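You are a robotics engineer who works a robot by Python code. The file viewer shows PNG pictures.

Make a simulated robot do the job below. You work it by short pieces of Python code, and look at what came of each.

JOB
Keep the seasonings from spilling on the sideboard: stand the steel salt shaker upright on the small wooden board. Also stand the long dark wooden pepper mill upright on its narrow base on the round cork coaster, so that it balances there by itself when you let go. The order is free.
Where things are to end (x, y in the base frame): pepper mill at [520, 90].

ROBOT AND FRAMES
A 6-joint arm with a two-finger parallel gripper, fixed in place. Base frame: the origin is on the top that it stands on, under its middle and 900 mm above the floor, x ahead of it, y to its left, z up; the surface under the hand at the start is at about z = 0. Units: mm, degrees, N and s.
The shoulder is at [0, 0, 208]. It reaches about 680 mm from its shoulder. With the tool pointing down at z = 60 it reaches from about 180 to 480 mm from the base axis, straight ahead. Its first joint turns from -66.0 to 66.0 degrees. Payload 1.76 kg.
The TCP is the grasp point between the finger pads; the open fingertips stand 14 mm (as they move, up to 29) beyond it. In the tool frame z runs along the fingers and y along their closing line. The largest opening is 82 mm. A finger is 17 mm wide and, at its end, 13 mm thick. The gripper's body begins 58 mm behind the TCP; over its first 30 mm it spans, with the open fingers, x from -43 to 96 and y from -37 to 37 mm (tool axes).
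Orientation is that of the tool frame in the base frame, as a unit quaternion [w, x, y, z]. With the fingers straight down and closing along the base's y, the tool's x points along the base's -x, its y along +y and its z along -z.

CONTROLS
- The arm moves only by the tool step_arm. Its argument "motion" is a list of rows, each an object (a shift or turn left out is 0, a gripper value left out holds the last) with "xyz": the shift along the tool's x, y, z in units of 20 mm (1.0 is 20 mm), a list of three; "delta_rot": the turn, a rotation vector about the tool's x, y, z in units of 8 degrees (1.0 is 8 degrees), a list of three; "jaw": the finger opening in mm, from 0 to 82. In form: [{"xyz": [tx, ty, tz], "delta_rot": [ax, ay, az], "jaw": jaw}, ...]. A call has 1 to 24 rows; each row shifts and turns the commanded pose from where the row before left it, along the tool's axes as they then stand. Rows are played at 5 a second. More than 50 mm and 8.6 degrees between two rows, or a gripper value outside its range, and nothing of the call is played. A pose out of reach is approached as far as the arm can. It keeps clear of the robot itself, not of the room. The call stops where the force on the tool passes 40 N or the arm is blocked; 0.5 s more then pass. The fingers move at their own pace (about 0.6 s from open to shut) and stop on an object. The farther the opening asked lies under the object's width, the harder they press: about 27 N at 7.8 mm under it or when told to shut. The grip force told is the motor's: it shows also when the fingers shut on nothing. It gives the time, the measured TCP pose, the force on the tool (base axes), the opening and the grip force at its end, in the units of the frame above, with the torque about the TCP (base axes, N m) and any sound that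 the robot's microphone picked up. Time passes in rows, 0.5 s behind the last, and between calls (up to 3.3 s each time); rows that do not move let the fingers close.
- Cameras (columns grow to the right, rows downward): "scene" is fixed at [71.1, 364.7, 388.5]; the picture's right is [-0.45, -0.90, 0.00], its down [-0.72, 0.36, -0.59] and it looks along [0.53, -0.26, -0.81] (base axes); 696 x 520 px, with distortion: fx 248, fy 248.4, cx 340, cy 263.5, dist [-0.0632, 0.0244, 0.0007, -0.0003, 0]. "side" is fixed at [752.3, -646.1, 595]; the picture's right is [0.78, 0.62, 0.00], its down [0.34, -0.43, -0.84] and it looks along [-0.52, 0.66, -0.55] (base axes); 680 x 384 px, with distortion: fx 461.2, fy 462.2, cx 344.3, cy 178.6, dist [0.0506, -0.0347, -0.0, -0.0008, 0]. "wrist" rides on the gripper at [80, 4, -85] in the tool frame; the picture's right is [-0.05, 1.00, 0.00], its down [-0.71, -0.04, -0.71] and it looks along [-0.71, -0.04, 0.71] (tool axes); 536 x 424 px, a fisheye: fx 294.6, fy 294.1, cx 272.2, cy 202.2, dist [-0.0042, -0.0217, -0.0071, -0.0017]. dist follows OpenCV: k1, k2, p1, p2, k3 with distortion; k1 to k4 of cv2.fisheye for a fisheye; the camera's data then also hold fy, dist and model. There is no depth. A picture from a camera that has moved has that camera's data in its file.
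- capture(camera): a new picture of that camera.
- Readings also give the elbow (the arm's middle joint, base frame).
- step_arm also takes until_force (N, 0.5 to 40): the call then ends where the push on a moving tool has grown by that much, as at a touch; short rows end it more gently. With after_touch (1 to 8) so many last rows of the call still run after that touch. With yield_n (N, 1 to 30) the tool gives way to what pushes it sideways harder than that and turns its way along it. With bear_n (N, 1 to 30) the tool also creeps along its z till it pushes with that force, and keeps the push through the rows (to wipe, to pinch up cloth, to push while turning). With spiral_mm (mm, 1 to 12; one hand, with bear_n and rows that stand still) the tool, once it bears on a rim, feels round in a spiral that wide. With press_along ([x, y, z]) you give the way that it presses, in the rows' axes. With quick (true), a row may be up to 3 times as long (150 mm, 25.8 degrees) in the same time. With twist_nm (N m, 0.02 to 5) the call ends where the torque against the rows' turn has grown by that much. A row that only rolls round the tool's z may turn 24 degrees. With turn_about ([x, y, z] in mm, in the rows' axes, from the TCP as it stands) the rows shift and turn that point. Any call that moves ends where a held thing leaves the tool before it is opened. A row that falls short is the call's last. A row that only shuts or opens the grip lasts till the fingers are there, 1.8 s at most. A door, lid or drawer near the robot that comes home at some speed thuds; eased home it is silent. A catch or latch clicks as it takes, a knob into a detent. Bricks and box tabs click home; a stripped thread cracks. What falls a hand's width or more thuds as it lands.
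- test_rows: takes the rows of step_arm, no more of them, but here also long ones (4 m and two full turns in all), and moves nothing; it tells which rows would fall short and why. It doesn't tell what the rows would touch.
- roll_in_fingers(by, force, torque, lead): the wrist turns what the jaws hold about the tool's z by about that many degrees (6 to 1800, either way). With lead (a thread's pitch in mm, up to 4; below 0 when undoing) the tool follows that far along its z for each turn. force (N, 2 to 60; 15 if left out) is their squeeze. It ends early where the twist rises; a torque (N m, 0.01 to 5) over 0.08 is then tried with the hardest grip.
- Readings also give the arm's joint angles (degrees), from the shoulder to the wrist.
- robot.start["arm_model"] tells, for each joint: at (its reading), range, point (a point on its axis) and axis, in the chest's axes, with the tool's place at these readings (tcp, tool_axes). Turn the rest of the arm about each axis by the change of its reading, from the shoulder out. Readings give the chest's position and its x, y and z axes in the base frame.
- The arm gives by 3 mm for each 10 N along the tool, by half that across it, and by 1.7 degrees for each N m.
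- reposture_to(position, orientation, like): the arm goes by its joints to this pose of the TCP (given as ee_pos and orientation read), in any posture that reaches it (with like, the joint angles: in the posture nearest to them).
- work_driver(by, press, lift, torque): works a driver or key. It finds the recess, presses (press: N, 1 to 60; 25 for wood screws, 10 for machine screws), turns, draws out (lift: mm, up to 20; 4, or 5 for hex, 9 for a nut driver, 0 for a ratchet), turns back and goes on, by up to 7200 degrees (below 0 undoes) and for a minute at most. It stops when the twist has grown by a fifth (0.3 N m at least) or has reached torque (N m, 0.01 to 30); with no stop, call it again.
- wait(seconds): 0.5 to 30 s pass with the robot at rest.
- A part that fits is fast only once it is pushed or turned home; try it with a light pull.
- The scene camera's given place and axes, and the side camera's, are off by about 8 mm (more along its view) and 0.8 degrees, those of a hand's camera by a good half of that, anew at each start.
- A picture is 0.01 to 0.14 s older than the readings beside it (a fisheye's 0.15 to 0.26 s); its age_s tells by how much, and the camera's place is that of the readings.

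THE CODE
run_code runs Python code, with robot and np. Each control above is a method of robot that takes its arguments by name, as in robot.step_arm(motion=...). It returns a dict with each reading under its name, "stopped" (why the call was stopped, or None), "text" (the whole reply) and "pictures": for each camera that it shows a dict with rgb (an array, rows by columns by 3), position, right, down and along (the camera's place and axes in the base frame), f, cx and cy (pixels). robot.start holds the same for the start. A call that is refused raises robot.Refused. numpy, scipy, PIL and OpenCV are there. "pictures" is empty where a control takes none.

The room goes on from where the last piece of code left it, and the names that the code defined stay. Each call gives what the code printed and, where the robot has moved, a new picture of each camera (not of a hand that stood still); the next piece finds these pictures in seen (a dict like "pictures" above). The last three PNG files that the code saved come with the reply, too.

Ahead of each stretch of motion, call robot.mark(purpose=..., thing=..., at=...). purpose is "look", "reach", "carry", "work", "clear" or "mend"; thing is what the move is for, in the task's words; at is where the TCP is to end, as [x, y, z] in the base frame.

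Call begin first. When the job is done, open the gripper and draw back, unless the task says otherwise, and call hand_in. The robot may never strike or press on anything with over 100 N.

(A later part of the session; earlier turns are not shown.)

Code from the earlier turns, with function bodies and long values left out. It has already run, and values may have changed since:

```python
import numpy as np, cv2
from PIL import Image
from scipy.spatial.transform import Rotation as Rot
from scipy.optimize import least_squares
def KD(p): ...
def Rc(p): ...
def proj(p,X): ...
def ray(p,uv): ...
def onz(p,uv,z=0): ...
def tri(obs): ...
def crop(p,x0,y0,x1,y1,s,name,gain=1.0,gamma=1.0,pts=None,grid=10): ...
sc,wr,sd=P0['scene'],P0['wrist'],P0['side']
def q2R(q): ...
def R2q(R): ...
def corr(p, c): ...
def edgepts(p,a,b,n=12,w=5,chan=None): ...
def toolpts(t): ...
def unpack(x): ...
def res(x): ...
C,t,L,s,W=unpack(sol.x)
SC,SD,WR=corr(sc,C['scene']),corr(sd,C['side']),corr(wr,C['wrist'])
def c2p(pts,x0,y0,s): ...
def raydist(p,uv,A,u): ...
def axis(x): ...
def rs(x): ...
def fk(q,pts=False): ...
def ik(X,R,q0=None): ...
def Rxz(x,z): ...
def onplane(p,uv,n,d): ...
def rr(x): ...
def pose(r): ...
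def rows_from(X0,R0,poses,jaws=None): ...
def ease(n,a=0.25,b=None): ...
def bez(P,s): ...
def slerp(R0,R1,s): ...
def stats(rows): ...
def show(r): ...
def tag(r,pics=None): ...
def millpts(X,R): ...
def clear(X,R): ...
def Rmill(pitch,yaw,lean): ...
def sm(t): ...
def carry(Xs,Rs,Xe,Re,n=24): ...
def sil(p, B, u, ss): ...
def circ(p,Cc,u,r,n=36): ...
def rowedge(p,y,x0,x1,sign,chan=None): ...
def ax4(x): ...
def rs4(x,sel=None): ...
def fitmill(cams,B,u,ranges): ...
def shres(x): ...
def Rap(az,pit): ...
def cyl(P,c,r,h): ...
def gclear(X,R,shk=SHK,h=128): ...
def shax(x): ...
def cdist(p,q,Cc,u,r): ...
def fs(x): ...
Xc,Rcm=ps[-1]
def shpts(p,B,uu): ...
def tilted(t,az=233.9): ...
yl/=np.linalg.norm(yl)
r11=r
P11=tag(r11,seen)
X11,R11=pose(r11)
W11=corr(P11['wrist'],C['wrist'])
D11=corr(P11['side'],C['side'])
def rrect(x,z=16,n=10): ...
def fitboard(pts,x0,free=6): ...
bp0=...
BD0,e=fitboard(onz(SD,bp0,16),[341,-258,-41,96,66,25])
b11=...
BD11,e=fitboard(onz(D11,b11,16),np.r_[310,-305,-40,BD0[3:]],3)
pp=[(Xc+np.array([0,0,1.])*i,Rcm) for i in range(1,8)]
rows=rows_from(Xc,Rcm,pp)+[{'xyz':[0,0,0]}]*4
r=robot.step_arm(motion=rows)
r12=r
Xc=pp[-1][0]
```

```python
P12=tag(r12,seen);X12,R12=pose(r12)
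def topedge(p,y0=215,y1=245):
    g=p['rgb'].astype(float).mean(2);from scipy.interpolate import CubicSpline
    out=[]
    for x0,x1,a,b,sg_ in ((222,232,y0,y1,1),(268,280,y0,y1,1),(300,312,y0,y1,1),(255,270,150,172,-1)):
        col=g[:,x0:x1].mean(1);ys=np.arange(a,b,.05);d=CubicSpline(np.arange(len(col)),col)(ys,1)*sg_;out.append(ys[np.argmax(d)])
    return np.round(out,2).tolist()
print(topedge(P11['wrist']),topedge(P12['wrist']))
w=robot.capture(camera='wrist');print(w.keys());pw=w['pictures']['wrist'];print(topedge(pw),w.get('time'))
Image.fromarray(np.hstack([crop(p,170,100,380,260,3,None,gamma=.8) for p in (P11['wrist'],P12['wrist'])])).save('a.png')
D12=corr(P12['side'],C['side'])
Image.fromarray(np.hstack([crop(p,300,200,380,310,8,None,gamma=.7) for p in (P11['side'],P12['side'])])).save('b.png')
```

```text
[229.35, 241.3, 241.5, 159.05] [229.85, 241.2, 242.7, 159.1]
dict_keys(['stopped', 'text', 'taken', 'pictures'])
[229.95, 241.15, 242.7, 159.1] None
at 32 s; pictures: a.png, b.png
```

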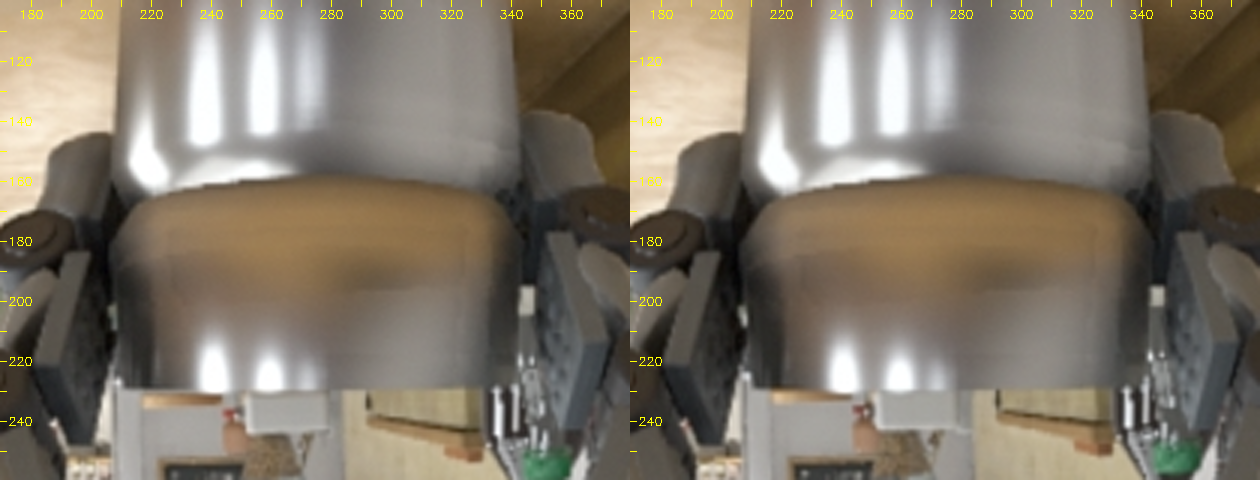

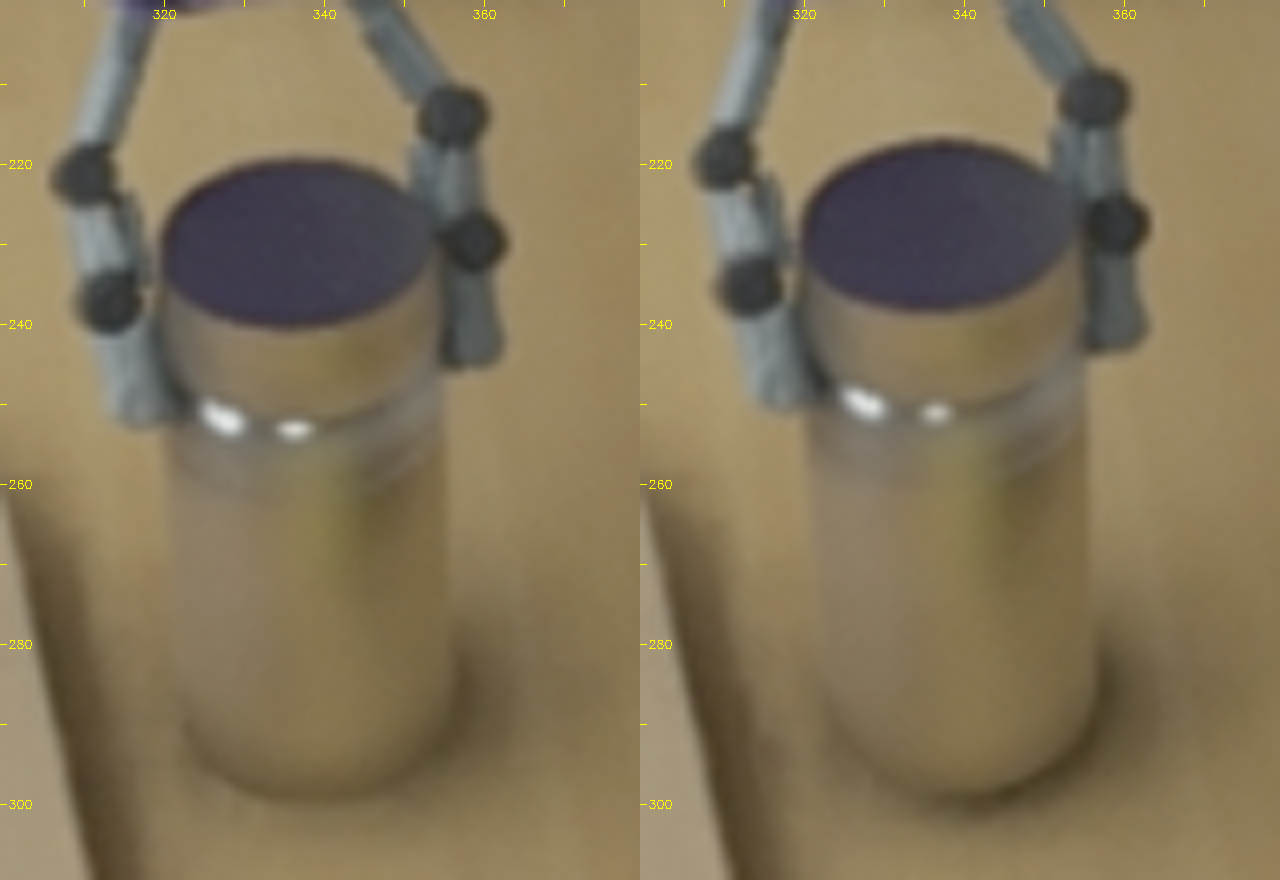

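```python
Xt,e=tri([(D11,(336.3,229.7)),(W11,(274,228.7))]);print('top',Xt,e,'base',onz(D11,(339,287),0))
SH11=np.r_[Xt[:2],0];St=R11.T@(SH11-X11);ush=R11.T@[0,0,1.]
b12=X12+R12@St;print('base now',b12)
nd=(BD11[:2]-b12[:2]);Ld=np.linalg.norm(nd);nd/=Ld;nd=np.r_[nd,0]
b13=b12+nd*45;b13[2]=31
pp=[]
for s in ease(13,.25,.25):
    b=bez([b12,b12+[0,0,24],b12+[0,0,27]+nd*8,b13],s)
    R=Rot.from_rotvec([0,0,np.radians(-3)*s]).as_matrix()@R12
    pp.append((b-R@St,R));print(b,round((b-b12)@nd,1))
rows=rows_from(X12,R12,pp);stats(rows)
robot.mark(purpose='carry',thing='salt shaker',at=[float(v) for v in np.r_[BD11[:2],16]-R12@St])
r=robot.step_arm(motion=rows);show(r);r13=r
P13=tag(r13);X13,R13=pose(r13);print('base',X13+R13@St,1000*R13@ush)
```

```text
top [ 383.  -208.9  130.3] [array([-0.9,  0.3]), array([3.6, 0.7])] base [ 384.2 -202.8    0. ]
base now [ 384.9 -209.     5.1]
[ 384.9 -209.     6.3] 0.0
[ 384.8 -209.1    9.5] 0.1
[ 384.5 -209.4   14.2] 0.5
[ 383.8 -210.3   19.2] 1.7
[ 382.5 -211.9   23.2] 3.8
[ 380.6 -214.3   26.3] 6.8
[ 378.1 -217.4   28.5] 10.8
[ 374.8 -221.6   30. ] 16.2
[ 370.6 -226.8   30.9] 22.9
[ 365.5 -233.2   31.2] 31.0
[ 360.9 -238.9   31.2] 38.4
[ 357.8 -242.8   31.1] 43.3
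[ 356.7 -244.1   31. ] 45.0
n 13 max mm 8.1 max deg 0.31
{'stopped': None, 'time': 35.1, 'ee_pos': [345.5, -236.1, 144.5], 'orientation': [0.32, 0.32, 0.885, -0.114], 'wrist_force': [0.7, -0.6, -2.3], 'wrist_torque': [0.03, 0.01, 0.0], 'grip_width': 56.4, 'grasp_force': 26.7, 'joint angles': [31.2, 14.6, 0.0, 112.5, 5.4, 13.6, 5.4], 'elbow': [70.0, -40.3, 425.6], "joints allow a turn about the tool's z of": [160.0, -170.0]}
base [ 355.1 -242.5   30.7] [  -4.8   -2.8 1000. ]
at 35 s; pictures: scene, wrist, side
```

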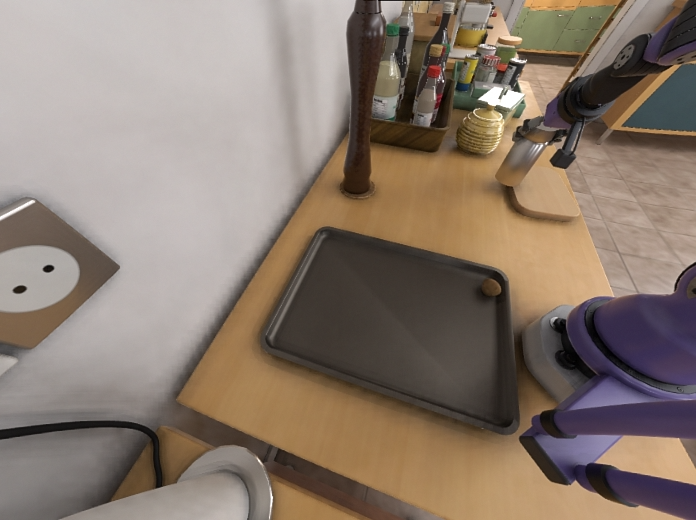

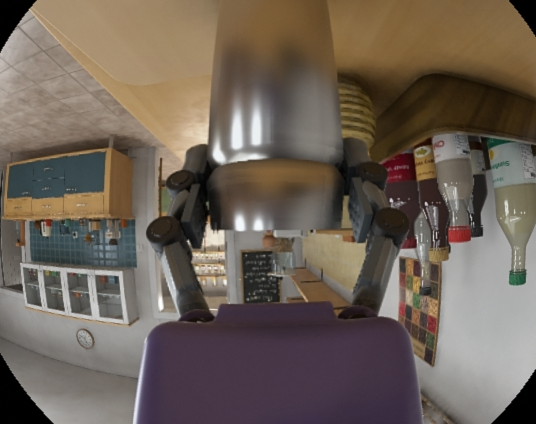

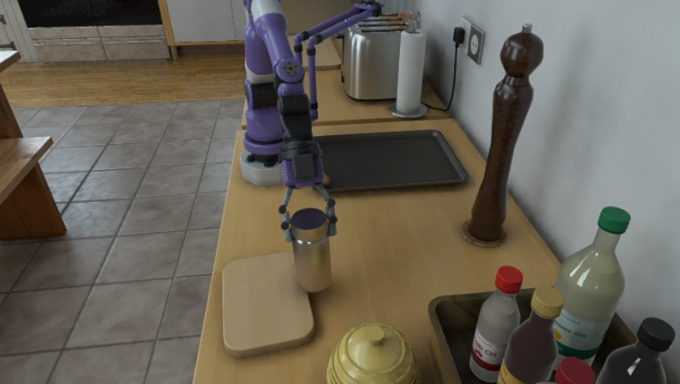

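```python
print(topedge(seen['wrist']))
b13=X13+R13@St;b14=np.r_[BD11[:2]+[1.5,2],23.]
Rt=Rot.from_rotvec([0,0,np.radians(-7)]).as_matrix()@R11
pp=[]
for s in ease(9,.3,.35):
    b=bez([b13,(b13+b14)/2+[0,0,4],b14+[0,0,5],b14],s);R=slerp(R13,Rt,s);pp.append((b-R@St,R))
rows=rows_from(X13,R13,pp);stats(rows)
robot.mark(purpose='carry',thing='salt shaker',at=[float(v) for v in pp[-1][0]-[0,0,7]])
r=robot.step_arm(motion=rows);show(r)
X,R=pose(r);print('base',X+R@St,1000*R@ush)
if r['stopped'] is None and abs(r['grip_width']-56.4)<.6 and r['wrist_force'][2]<-1:
    rows=rows_from(X,R,[(X-[0,0,1.*i],R) for i in range(1,13)])
    r=robot.step_arm(motion=rows,until_force=3);show(r)
    X,R=pose(r);print('base',X+R@St,1000*R@ush)
r14=r;X14,R14=pose(r)
```

```text
[229.45, 229.6, 232.05, 159.1]
n 9 max mm 16.2 max deg 0.68
{'stopped': None, 'time': 37.0, 'ee_pos': [301.7, -297.6, 137.6], 'orientation': [0.314, 0.35, 0.873, -0.129], 'wrist_force': [-0.2, 0.2, -2.1], 'wrist_torque': [0.01, 0.02, -0.01], 'grip_width': 56.4, 'grasp_force': 26.7, 'joint angles': [44.9, 16.2, 0.0, 112.0, -0.3, 12.2, -1.0], 'elbow': [61.3, -62.9, 422.8], "joints allow a turn about the tool's z of": [170.0, -170.0]}
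base [ 310.1 -305.3   23.8] [   0.9    3.6 1000. ]
{'stopped': "stopped in row 7: the force on the tool changed by as much as was asked; the commanded pose now lies on the row's line, as far along as the tool got", 'time': 38.9, 'ee_pos': [300.3, -295.8, 132.8], 'orientation': [0.314, 0.35, 0.873, -0.129], 'wrist_force': [1.2, 1.1, -0.3], 'wrist_torque': [0.0, 0.0, 0.01], 'grip_width': 56.4, 'grasp_force': 26.7, 'joint angles': [44.9, 16.7, 0.0, 112.5, -0.4, 11.1, -1.0], 'elbow': [66.6, -62.3, 421.6], "joints allow a turn about the tool's z of": [170.0, -170.0], 'stopped in row 7': "the force on the tool changed by as much as was asked; the commanded pose now lies on the row's line, as far along as the tool got"}
base [ 308.7 -303.5   19. ] [   0.9    3.6 1000. ]
at 39 s; pictures: scene, wrist, side
```

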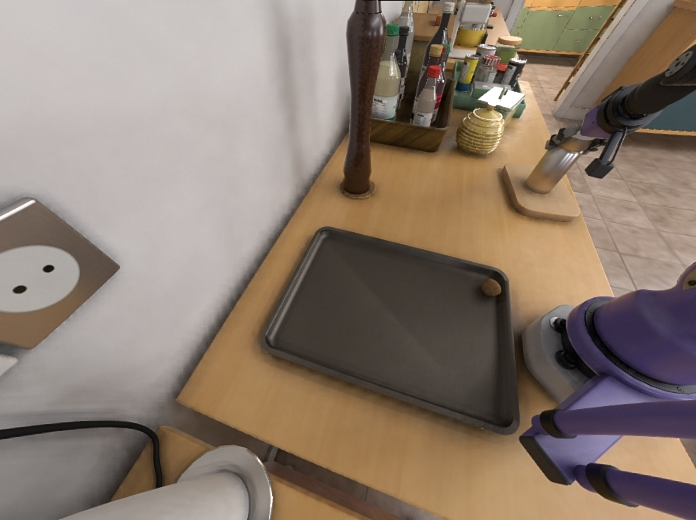

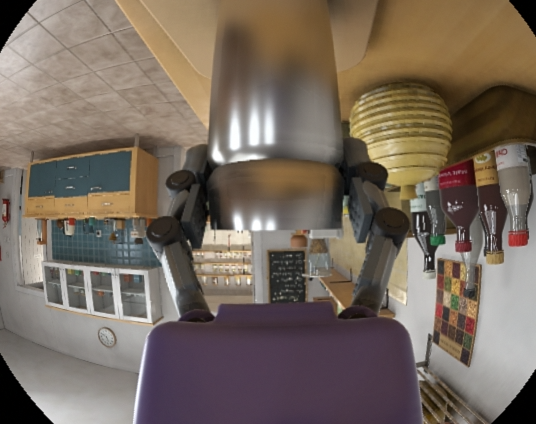

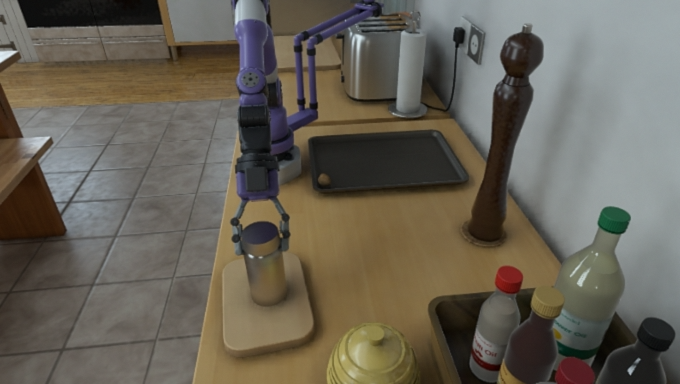

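```python
Xr=X14-58*R14[:,2]
rows=[{'jaw':82}]+rows_from(X14,R14,[(X14+(Xr-X14)*s,R14) for s in ease(5,.4,.2)])
robot.mark(purpose='clear',thing='salt shaker',at=[float(v) for v in Xr])
r=robot.step_arm(motion=rows);show(r);r15=r;X15,R15=pose(r)
SH=(X14+R14@St)[:2]
def Gpts(jaw):
    G=[];h=jaw/2;e=np.sqrt(37.8**2-(h+10.15-21)**2)-22.8
    for sy in (1,-1):
        for x in (-9,9):
            for y,z in ((h,14+e),(h+13,14+e),(h,e),(h+17,e-11),(h,e-15),(h,e-33),(h+19,e-37),(35,-58)): G.append((x,sy*y,z))
    for x in (-43,-20,0,20):
        for y in (-37,0,37):
            for z in (-58,-90): G.append((x,y,z))
    for z in (-100,-130,-160,-195):
        for t in np.linspace(0,2*np.pi,12,endpoint=False): G.append((46*np.cos(t),46*np.sin(t),z))
    for x,z in ((96,-75),(96,-100),(70,-68),(80,-110)):
        for y in (-15,22): G.append((x,y,z))
    return np.array(G,float)
def bdist(P,x,top=18.5):
    cx,cy,th,a,b,rc=x;c,s=np.cos(np.radians(th)),np.sin(np.radians(th))
    q=np.abs((P[:,:2]-[cx,cy])@np.array([[c,-s],[s,c]]))-[a-rc,b-rc]
    d=np.linalg.norm(np.maximum(q,0),axis=1)+np.minimum(q.max(1),0)-rc;h=P[:,2]-top
    return np.where((d<0)&(h<0),np.maximum(d,h),np.hypot(np.maximum(d,0),np.maximum(h,0))).min()
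dP=np.r_[BD0[:2]-BD11[:2],0];LP=np.linalg.norm(dP);dP/=LP
Rp=Rap(-56,65);cp_=np.r_[BD11[:2],16]-68.7*dP
Xct=cp_-Rp@[8.5,38,13.7];Xct[2]=33;Xpp=Xct-15*dP;print(Xct,Xpp,LP)
sv=ease(13,.25,.3)
ps=[(bez([X15,[205,-325,205],Xpp+[-14,6,120],Xpp],s),slerp(R15,Rp,min(1,s*1.25))) for s in sv]
q=r15['joint angles']
for X,R in ps+[(Xct,Rp)]:
    q,e=ik(X,R,q);P=X+Gpts(50)@R.T;P2_=X+Gpts(82)@R.T
    print(X,q,round(e,1),np.array([cyl(P,SH,30,149),cyl(P2_,SH,30,149),bdist(P,BD11),P[:,2].min()]))
rows=rows_from(X15,R15,ps,[82,82,82]+[50]*10);stats(rows);print(robot.test_rows(motion=rows)['text'])
```

```text
{'stopped': None, 'time': 40.9, 'ee_pos': [274.0, -270.3, 177.6], 'orientation': [0.315, 0.35, 0.873, -0.13], 'wrist_force': [0.4, 0.4, 0.0], 'wrist_torque': [-0.03, -0.02, 0.0], 'grip_width': 82.2, 'grasp_force': 0.0, 'joint angles': [44.9, 2.5, 0.0, 119.1, -0.4, 18.6, -0.9], 'elbow': [26.5, -24.4, 436.5], "joints allow a turn about the tool's z of": [170.0, -170.0]}
[ 239.1 -385.1   33. ] [ 230.7 -397.5   33. ] 59.362786971389866
[ 270.6 -273.   178.9] [ 46.    2.4   0.  118.7  -1.   19.3  -1.3] 0.0 [ 14.3  31.  134.2 152.7]
[ 261.4 -281.2  182. ] [ 48.6   2.4   0.  117.5  -2.4  21.5  -2.2] 0.0 [ 12.6  28.2 137.2 155.7]
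[ 248.5 -295.1  184.6] [ 52.5   3.2   0.  115.1  -4.2  24.7  -3.4] 0.0 [ 13.   25.3 139.7 158.2]
[ 235.9 -312.9  183.3] [ 56.3   5.8   0.  111.5  -5.7  27.8  -4.4] 0.0 [ 13.4  21.4 138.2 156.6]
[ 227.3 -330.4  177. ] [ 59.    9.5   0.  107.5  -6.3  30.   -4.9] 0.0 [ 16.8  16.1 131.6 149.9]
[ 222.2 -347.   165.5] [ 60.7  14.1   0.  103.5  -6.2  31.5  -5.1] 0.0 [ 26.5  14.4 120.  138.2]
[ 220.2 -362.1  149. ] [61.5 19.3  0.  99.5 -5.4 32.2 -4.9] 0.0 [ 34.1  22.4 103.3 121.6]
[ 220.5 -375.2  127.6] [61.8 25.   0.  95.7 -4.3 32.3 -4.4] 0.0 [ 39.9  25.9  81.9 100. ]
[ 222.7 -385.8  101.3] [61.5 31.1  0.  91.9 -2.9 31.8 -3.6] 0.0 [43.4 27.6 56.6 73.8]
[ 225.9 -392.8   73.8] [61.5 36.3  0.  90.3 -2.6 28.5 -3.7] 0.0 [45.2 28.7 31.9 46.2]
[ 228.5 -396.    51.9] [61.3 40.1  0.  89.4 -2.5 25.5 -3.8] 0.0 [43.  28.8 17.7 24.3]
[ 230.2 -397.3   37.8] [61.2 42.5  0.  88.9 -2.4 23.6 -3.7] 0.0 [42.  28.4 16.6 10.2]
[ 230.7 -397.5   33. ] [61.1 43.4  0.  88.7 -2.4 23.  -3.7] 0.0 [41.7 28.2 13.4  5.4]
[ 239.1 -385.1   33. ] [58.9 42.   0.  91.2 -1.3 21.8 -2.1] 0.0 [28.9 13.6  1.5  5.4]
n 13 max mm 28.5 max deg 2.55
every row is in reach
at 41 s; pictures: scene, wrist, side
```

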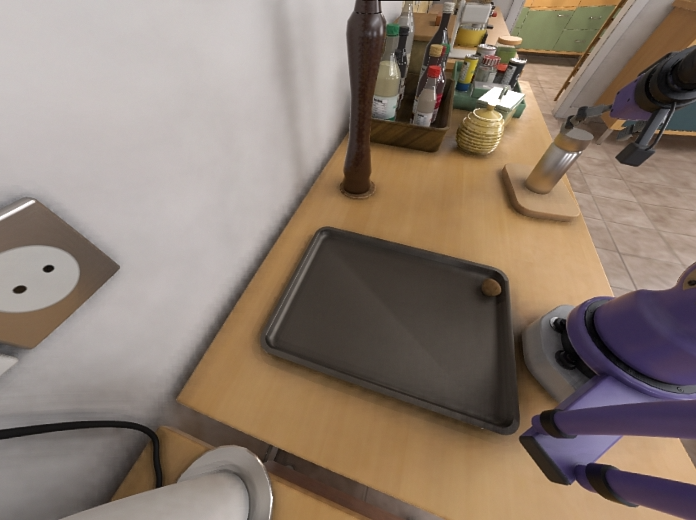

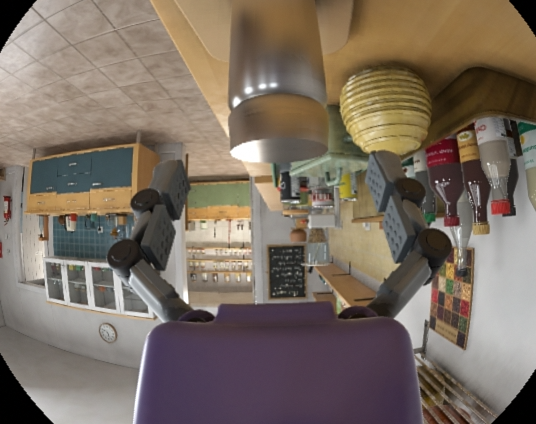

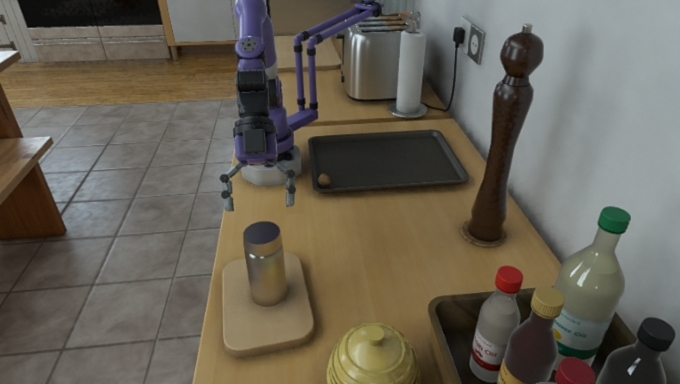

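```python
Xpp[2]=34.5
ps=[(bez([X15,[200,-320,228],Xpp+[-14,6,125],Xpp],s),slerp(R15,Rp,min(1,s*1.25))) for s in sv]
print(np.min([[cyl(X+Gpts(50)@R.T,SH,30,149),cyl(X+Gpts(82)@R.T,SH,30,149),bdist(X+Gpts(50)@R.T,BD11)] for X,R in ps],0))
rows=rows_from(X15,R15,ps,[82,82,82]+[50]*10);stats(rows);tr=robot.test_rows(motion=rows)['text'];print(tr)
if 'every row' in tr:
    robot.mark(purpose='mend',thing='small wooden board',at=[float(v) for v in Xpp])
    r=robot.step_arm(motion=rows);show(r);r16=r;X16,R16=pose(r)
    print(bdist(X16+Gpts(50)@R16.T,BD11),(X16+Gpts(50)@R16.T)[:,2].min())
```

```text
[14.9 20.9 14.5]
n 13 max mm 30.8 max deg 2.55
every row is in reach
{'stopped': None, 'time': 43.8, 'ee_pos': [230.7, -394.8, 34.0], 'orientation': [0.191, 0.462, 0.86, -0.101], 'wrist_force': [-0.2, 0.7, 0.1], 'wrist_torque': [-0.02, 0.01, 0.0], 'grip_width': 49.9, 'grasp_force': 0.1, 'joint angles': [60.9, 42.7, 0.0, 89.5, -2.3, 22.9, -3.1], 'elbow': [86.5, -151.9, 359.0], "joints allow a turn about the tool's z of": [170.0, -160.0]}
12.949936749019598 6.297292093685087
at 44 s; pictures: scene, wrist, side
```

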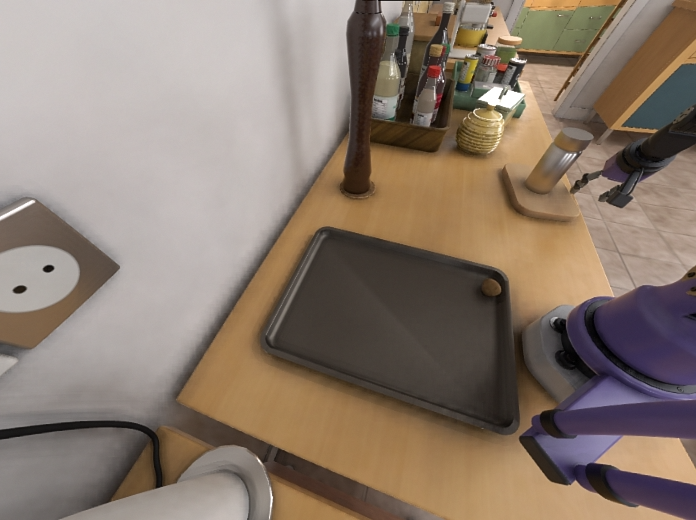

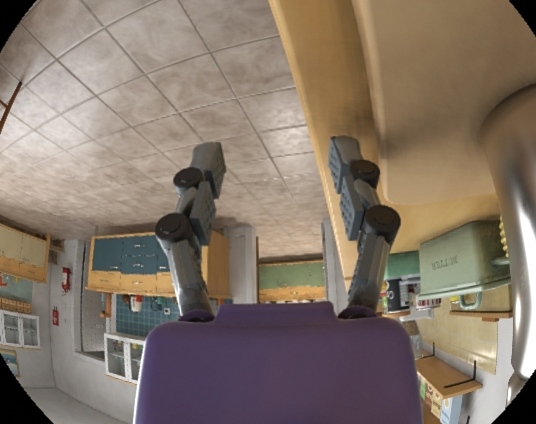

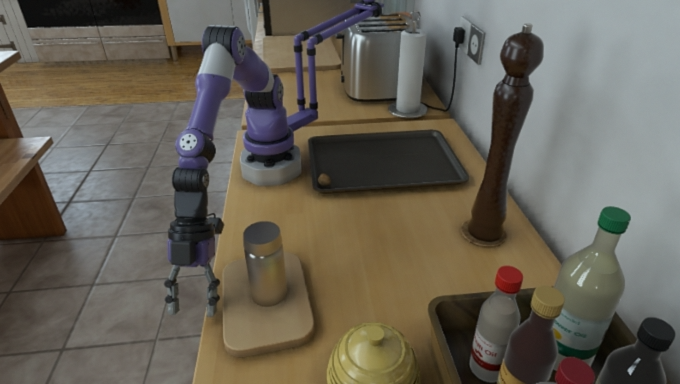

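```python
Xe=X16+dP*70
ps=[(X16+(Xe-X16)*s,R16) for s in ease(18,.12,.15)]
rows=rows_from(X16,R16,ps);stats(rows)
robot.mark(purpose='mend',thing='small wooden board',at=[float(v) for v in Xe])
r=robot.step_arm(motion=rows,until_force=9);show(r);r17=r;X17,R17=pose(r)
```

```text
n 18 max mm 4.5 max deg 0.0
{'stopped': None, 'time': 47.9, 'ee_pos': [269.3, -339.3, 34.6], 'orientation': [0.191, 0.462, 0.86, -0.101], 'wrist_force': [-0.7, -2.9, 1.5], 'wrist_torque': [-0.04, 0.0, 0.04], 'grip_width': 50.9, 'grasp_force': 0.0, 'joint angles': [50.1, 38.2, 0.0, 98.2, 2.6, 18.9, 5.0], 'elbow': [104.1, -122.9, 375.7], "joints allow a turn about the tool's z of": [160.0, -170.0]}
at 48 s; pictures: scene, wrist, side
```

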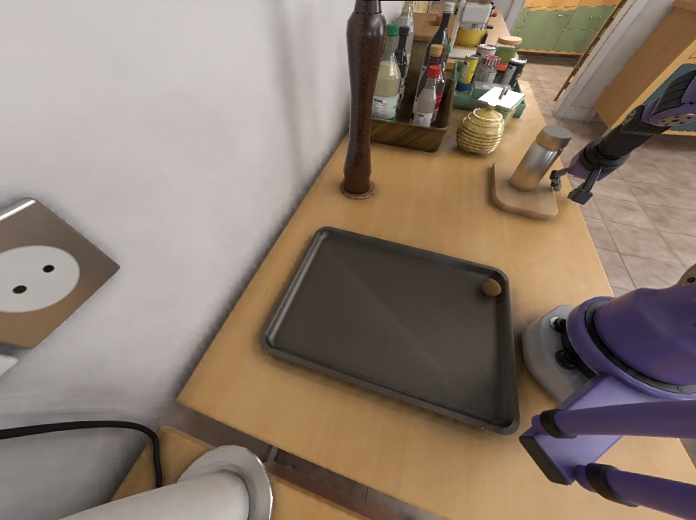

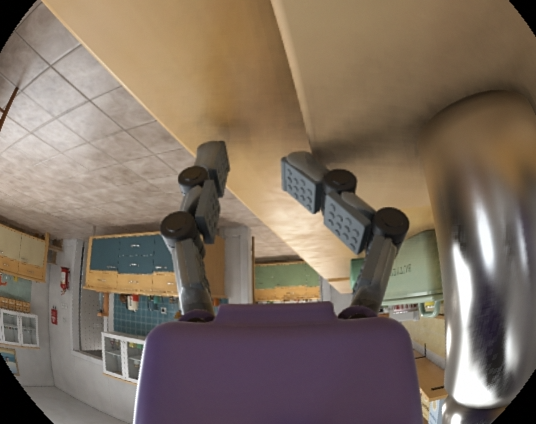

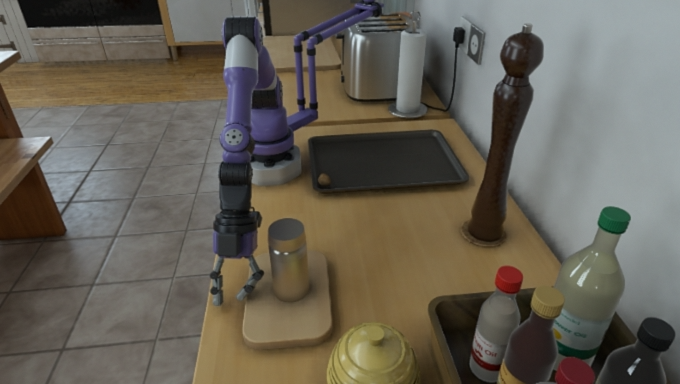

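```python
P17=tag(r17,seen);D17=corr(P17['side'],C['side']);S17=corr(P17['scene'],C['scene'])
crop(D17,195,195,375,365,7,'a.png',gamma=.75,pts=proj(D17,rrect(BD0)))
crop(S17,460,110,620,240,8,'b.png',gamma=.85,pts=proj(S17,rrect(BD0)))
```

```text
at 48 s; pictures: a.png, b.png
```

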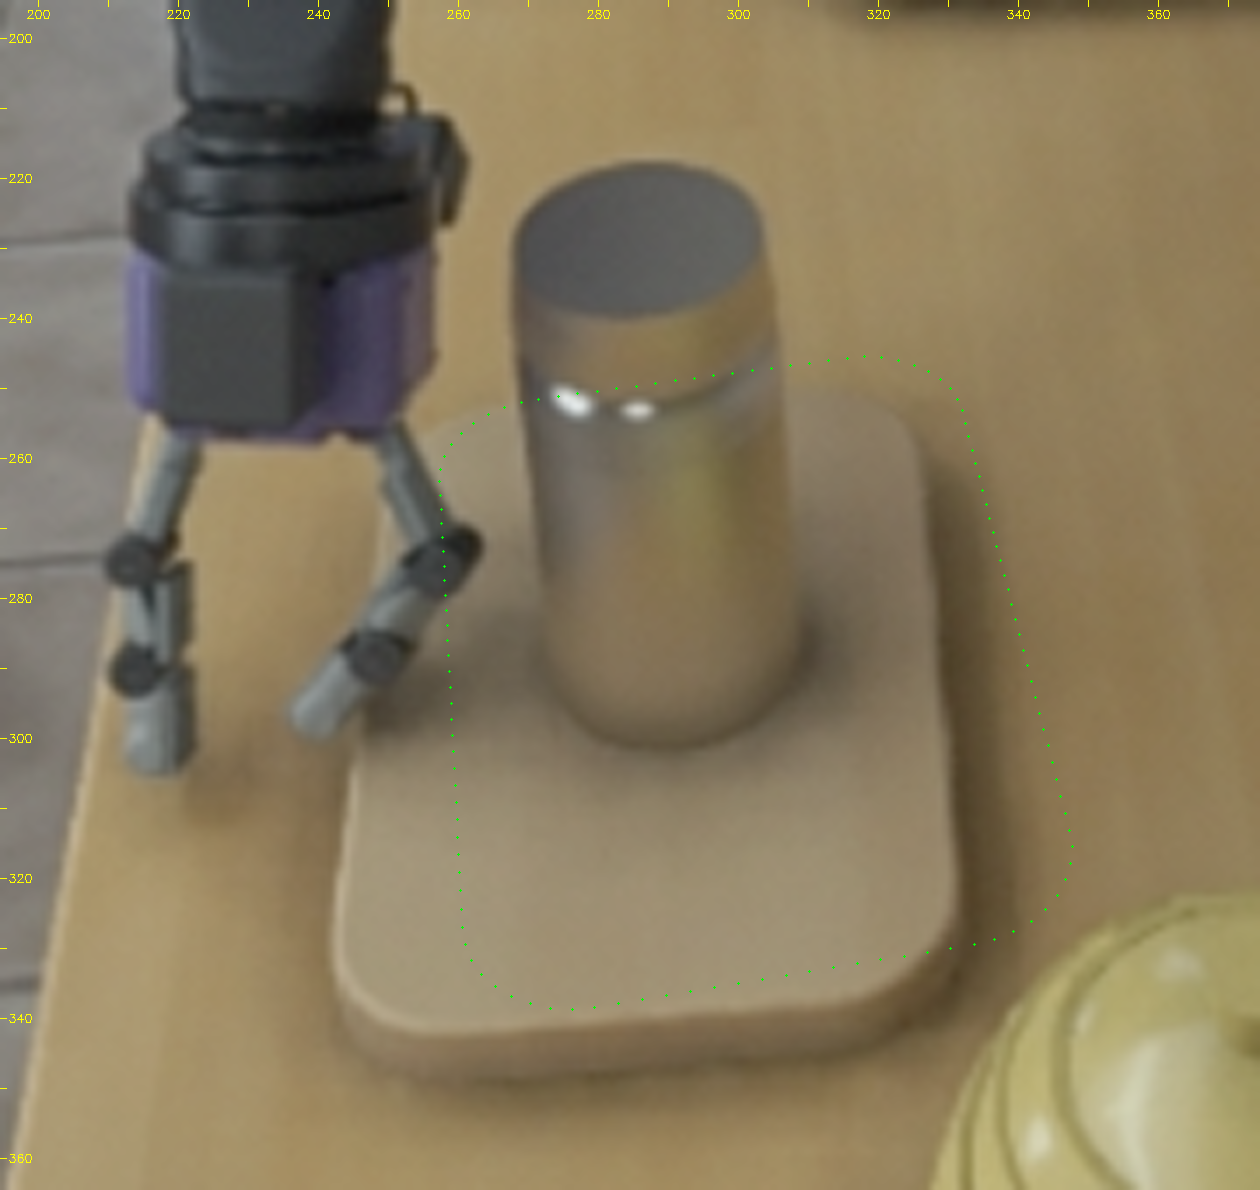

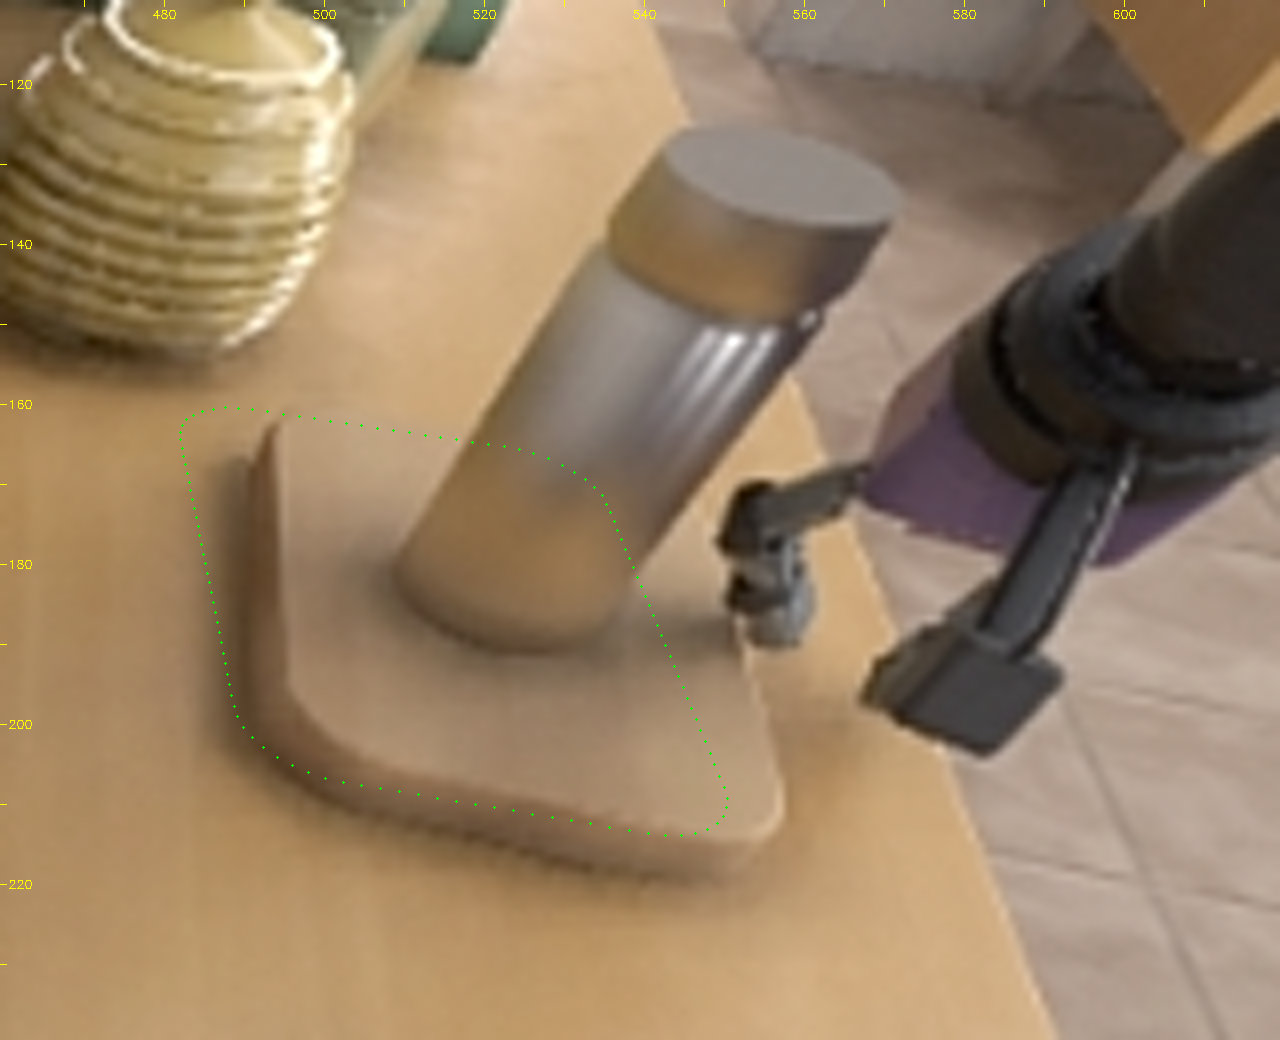

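```python
b17=c2p([(470,408),(880,400),(920,440),(940,650),(958,890),(935,955),(840,1003),(640,1020),(440,1034),(360,1005),(334,930),(350,780),(380,540)],195,195,7)
BD17,e=fitboard(onz(D17,b17,16),np.r_[330,-275,-44,BD0[3:]],3);print(BD17,e,'shift',np.linalg.norm(BD17[:2]-BD0[:2]),'turn',BD17[2]-BD0[2])
SH17=onz(D17,(286,228.3),148)[:2];print('shaker',SH17)
Xend=np.array([190,-315,205.])
ps=[(bez([X17,X17-dP*62+[0,0,0],X17-dP*62+[-18,22,70],Xend],s),R17) for s in ease(12,.45,.25)]
jaws=[50]*7+[82]*5
q=r17['joint angles']
for (X,R),j in zip(ps,jaws):
    q,e=ik(X,R,q);P=X+Gpts(j)@R.T;print(X,q,round(e,1),np.array([cyl(P,SH17,30,149),bdist(P,BD17),P[:,2].min()]))
rows=rows_from(X17,R17,ps,jaws);stats(rows);tr=robot.test_rows(motion=rows)['text'];print(tr)
if 'every row' in tr:
    robot.mark(purpose='clear',thing='small wooden board',at=[float(v) for v in Xend])
    r=robot.step_arm(motion=rows);show(r);r18=r
```

```text
[ 331.5 -275.   -46.3   99.1   68.5   26.9] [ 1.7 -0.2  0.4  1.   0.7  0.2  0.5  0.8  0.4 -0.3  0.2  0.8  0.8] shift 21.22972827718488 turn -6.0483808917316395
shaker [ 334.8 -269.7]
[ 268.1 -341.1   34.6] [50.6 38.1  0.  98.1  2.5 19.   4.6] 0.0 [ 21.3 -11.4   6.9]
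[ 264.5 -346.2   35.1] [51.6 38.3  0.  97.5  2.  19.3  3.8] 0.0 [27.2 -7.8  7.4]
[ 258.7 -353.4   37. ] [53.2 38.4  0.  96.7  1.3 19.9  2.6] 0.0 [35.5  1.3  9.3]
[ 251.2 -361.    41.9] [55.  38.   0.  96.   0.5 21.   1.2] 0.0 [45.4 12.1 14.2]
[ 242.2 -366.8   52.1] [56.8 36.4  0.  96.  -0.3 22.7 -0.1] 0.0 [56.  23.4 24.4]
[ 232.4 -368.3   69.3] [58.4 33.1  0.  96.9 -1.1 25.  -1.2] 0.0 [66.2 38.6 41.6]
[ 222.9 -364.4   91.9] [59.5 28.4  0.  98.6 -1.6 28.1 -1.9] 0.0 [71.6 57.6 64.2]
[ 213.8 -355.5  119.3] [ 60.1  22.4   0.  100.7  -2.   31.9  -2.2] 0.0 [ 58.9  86.5 102.7]
[ 204.6 -342.1  150.9] [ 60.4  15.5   0.  102.7  -2.3  36.9  -2.1] 0.0 [ 62.9 117.2 134.3]
[ 196.6 -328.   180.1] [ 60.4   9.2   0.  103.8  -2.4  42.1  -1.9] 0.0 [ 68.1 145.8 163.5]
[ 191.7 -318.4  198.7] [ 60.3   5.4   0.  104.   -2.5  45.6  -1.6] 0.0 [ 77.1 164.1 182. ]
[ 190. -315.  205.] [ 60.3   4.2   0.  104.   -2.6  46.9  -1.5] 0.0 [ 81.1 170.3 188.4]
n 12 max mm 35.5 max deg 0.0
every row is in reach
{'stopped': None, 'time': 50.7, 'ee_pos': [191.0, -314.5, 204.2], 'orientation': [0.192, 0.462, 0.86, -0.1], 'wrist_force': [0.6, -0.1, -0.2], 'wrist_torque': [0.01, -0.02, -0.03], 'grip_width': 82.2, 'grasp_force': 0.0, 'joint angles': [60.1, 4.2, 0.0, 104.3, -2.6, 46.5, -1.4], 'elbow': [21.1, -34.3, 438.5], "joints allow a turn about the tool's z of": [170.0, -170.0]}
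at 51 s; pictures: scene, wrist, side
```

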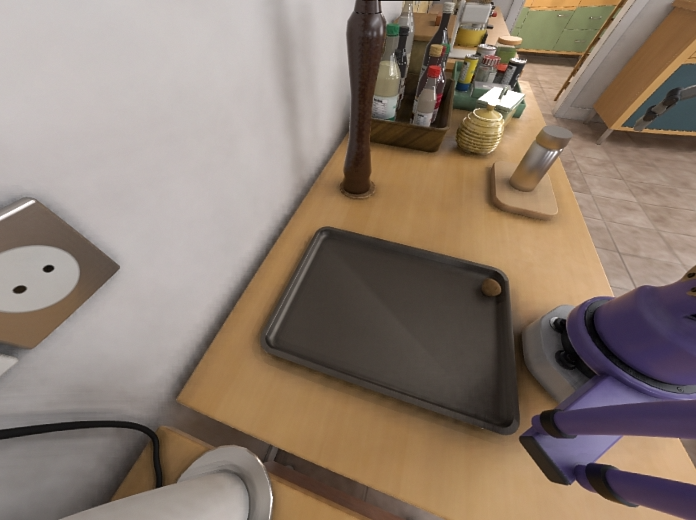

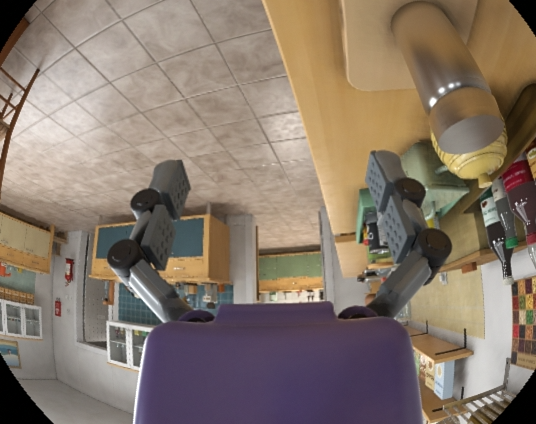

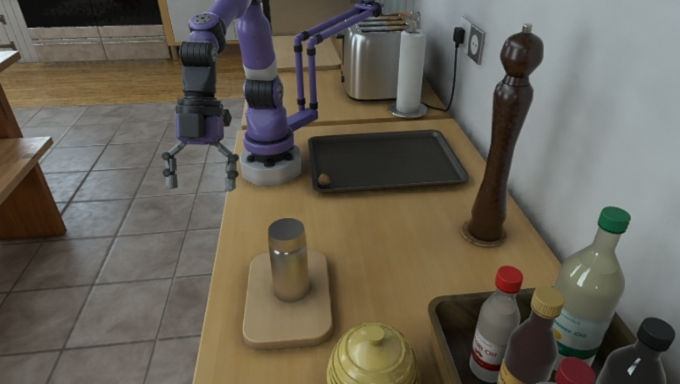

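```python
P18=tag(r18,seen);D18=corr(P18['side'],C['side']);S18=corr(P18['scene'],C['scene'])
print('mill x,y,lean',fitmill([S18,D18],np.array([520.5,93,9.]),np.array([0,0,1.]),{'scene':[[8,45,65,85,230,250,280,295]],'side':[[8,45,70,95,120,140,180,235,255,280,340,355]]})[0])
print('shaker top',tri([(D18,(286,228.3)),(S18,(557,131.2))]),'base',onz(D18,(290.5,288),18))
d1=np.abs(P18['side']['rgb'].astype(int)-sd['rgb']).max(2);d2=np.abs(P18['scene']['rgb'].astype(int)-sc['rgb']).max(2)
Image.fromarray(np.clip(np.vstack([np.pad(d1,((0,0),(0,16))),d2])*4,0,255).astype(np.uint8)).save('a.png')
crop(D18,220,10,580,370,3.5,'b.png',gamma=.75,grid=0)
```

```text
mill x,y,lean [519.5  94.   -0.8  -0.6]
shaker top (array([ 332.8, -269.4,  147.4]), [array([-0.7, -0.3]), array([-0.8,  0.1])]) base [ 332.4 -269.    18. ]
at 51 s; pictures: a.png, b.png
```

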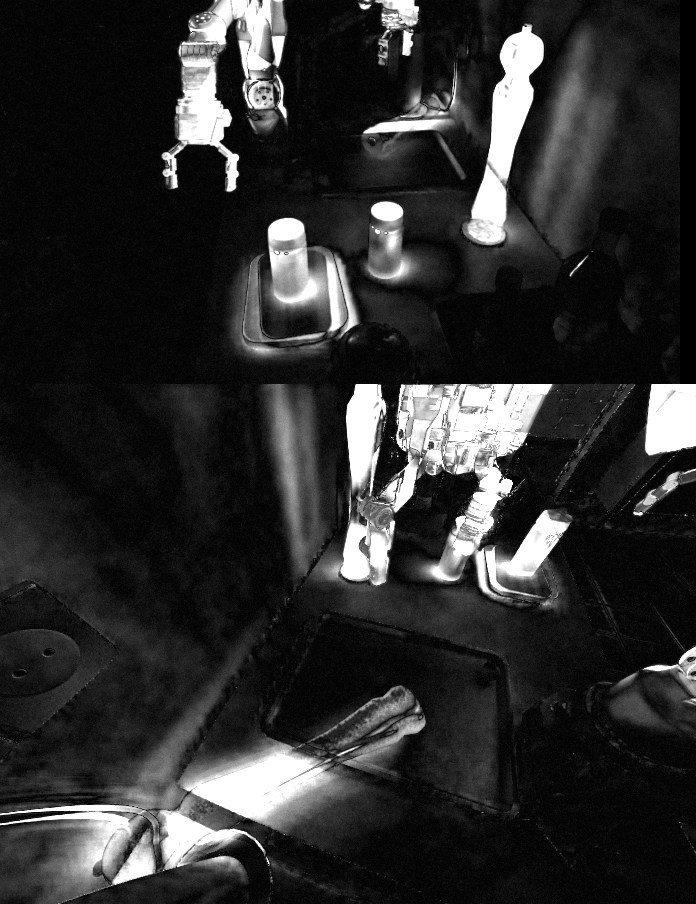

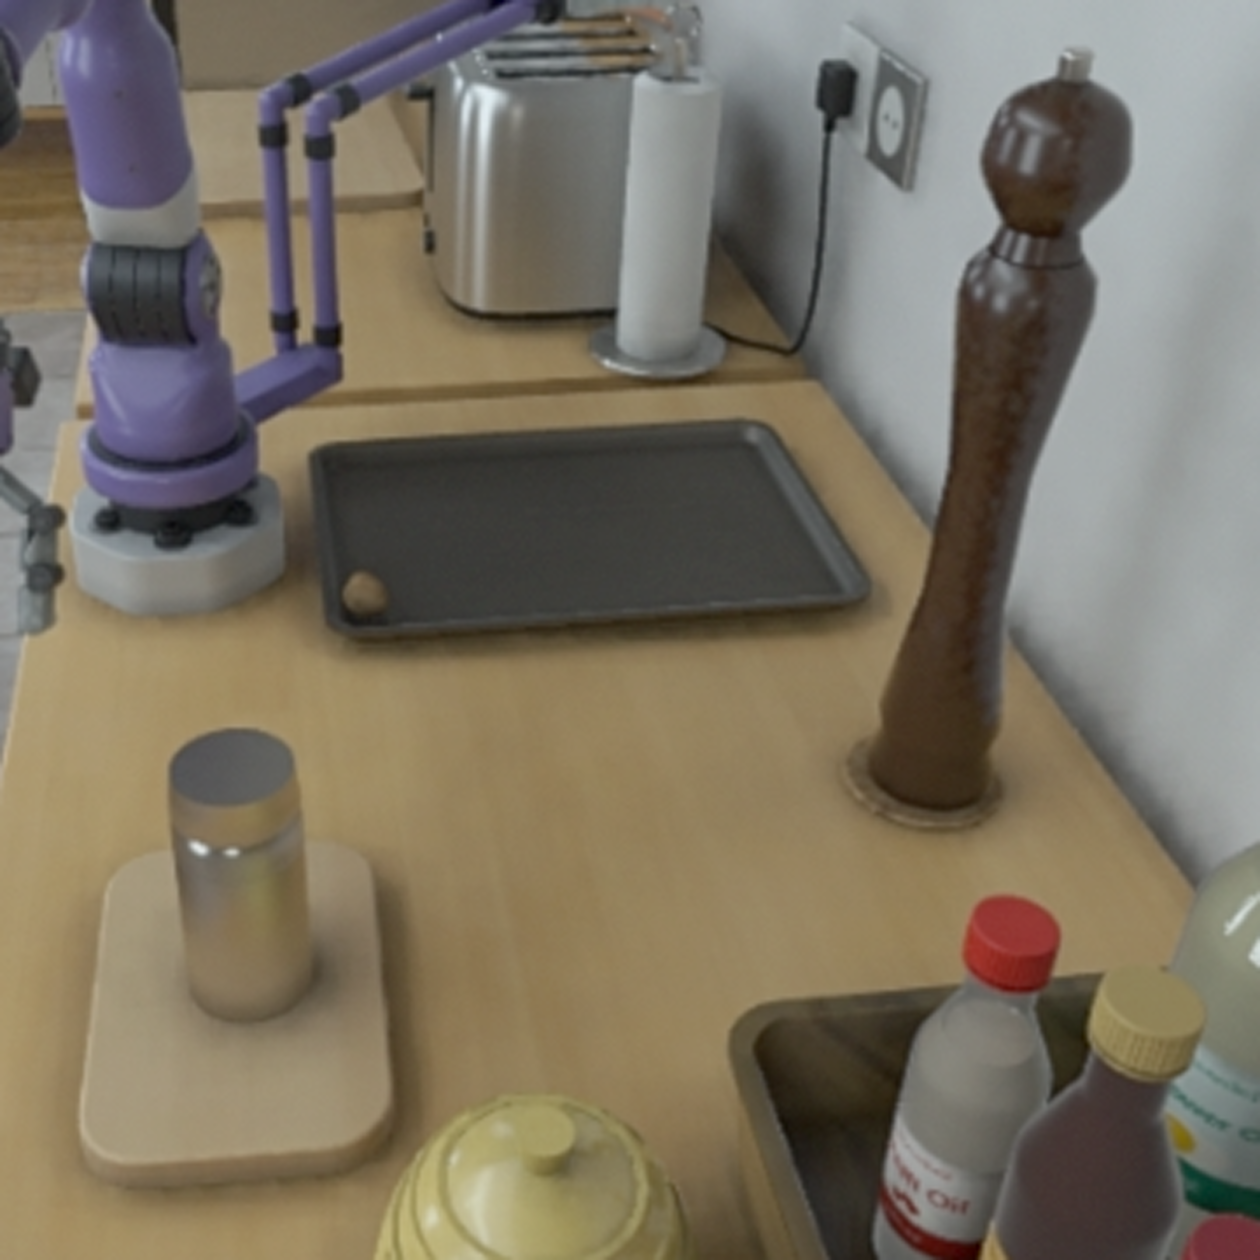

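Request:
hand_in()

```text
Handed in.
```

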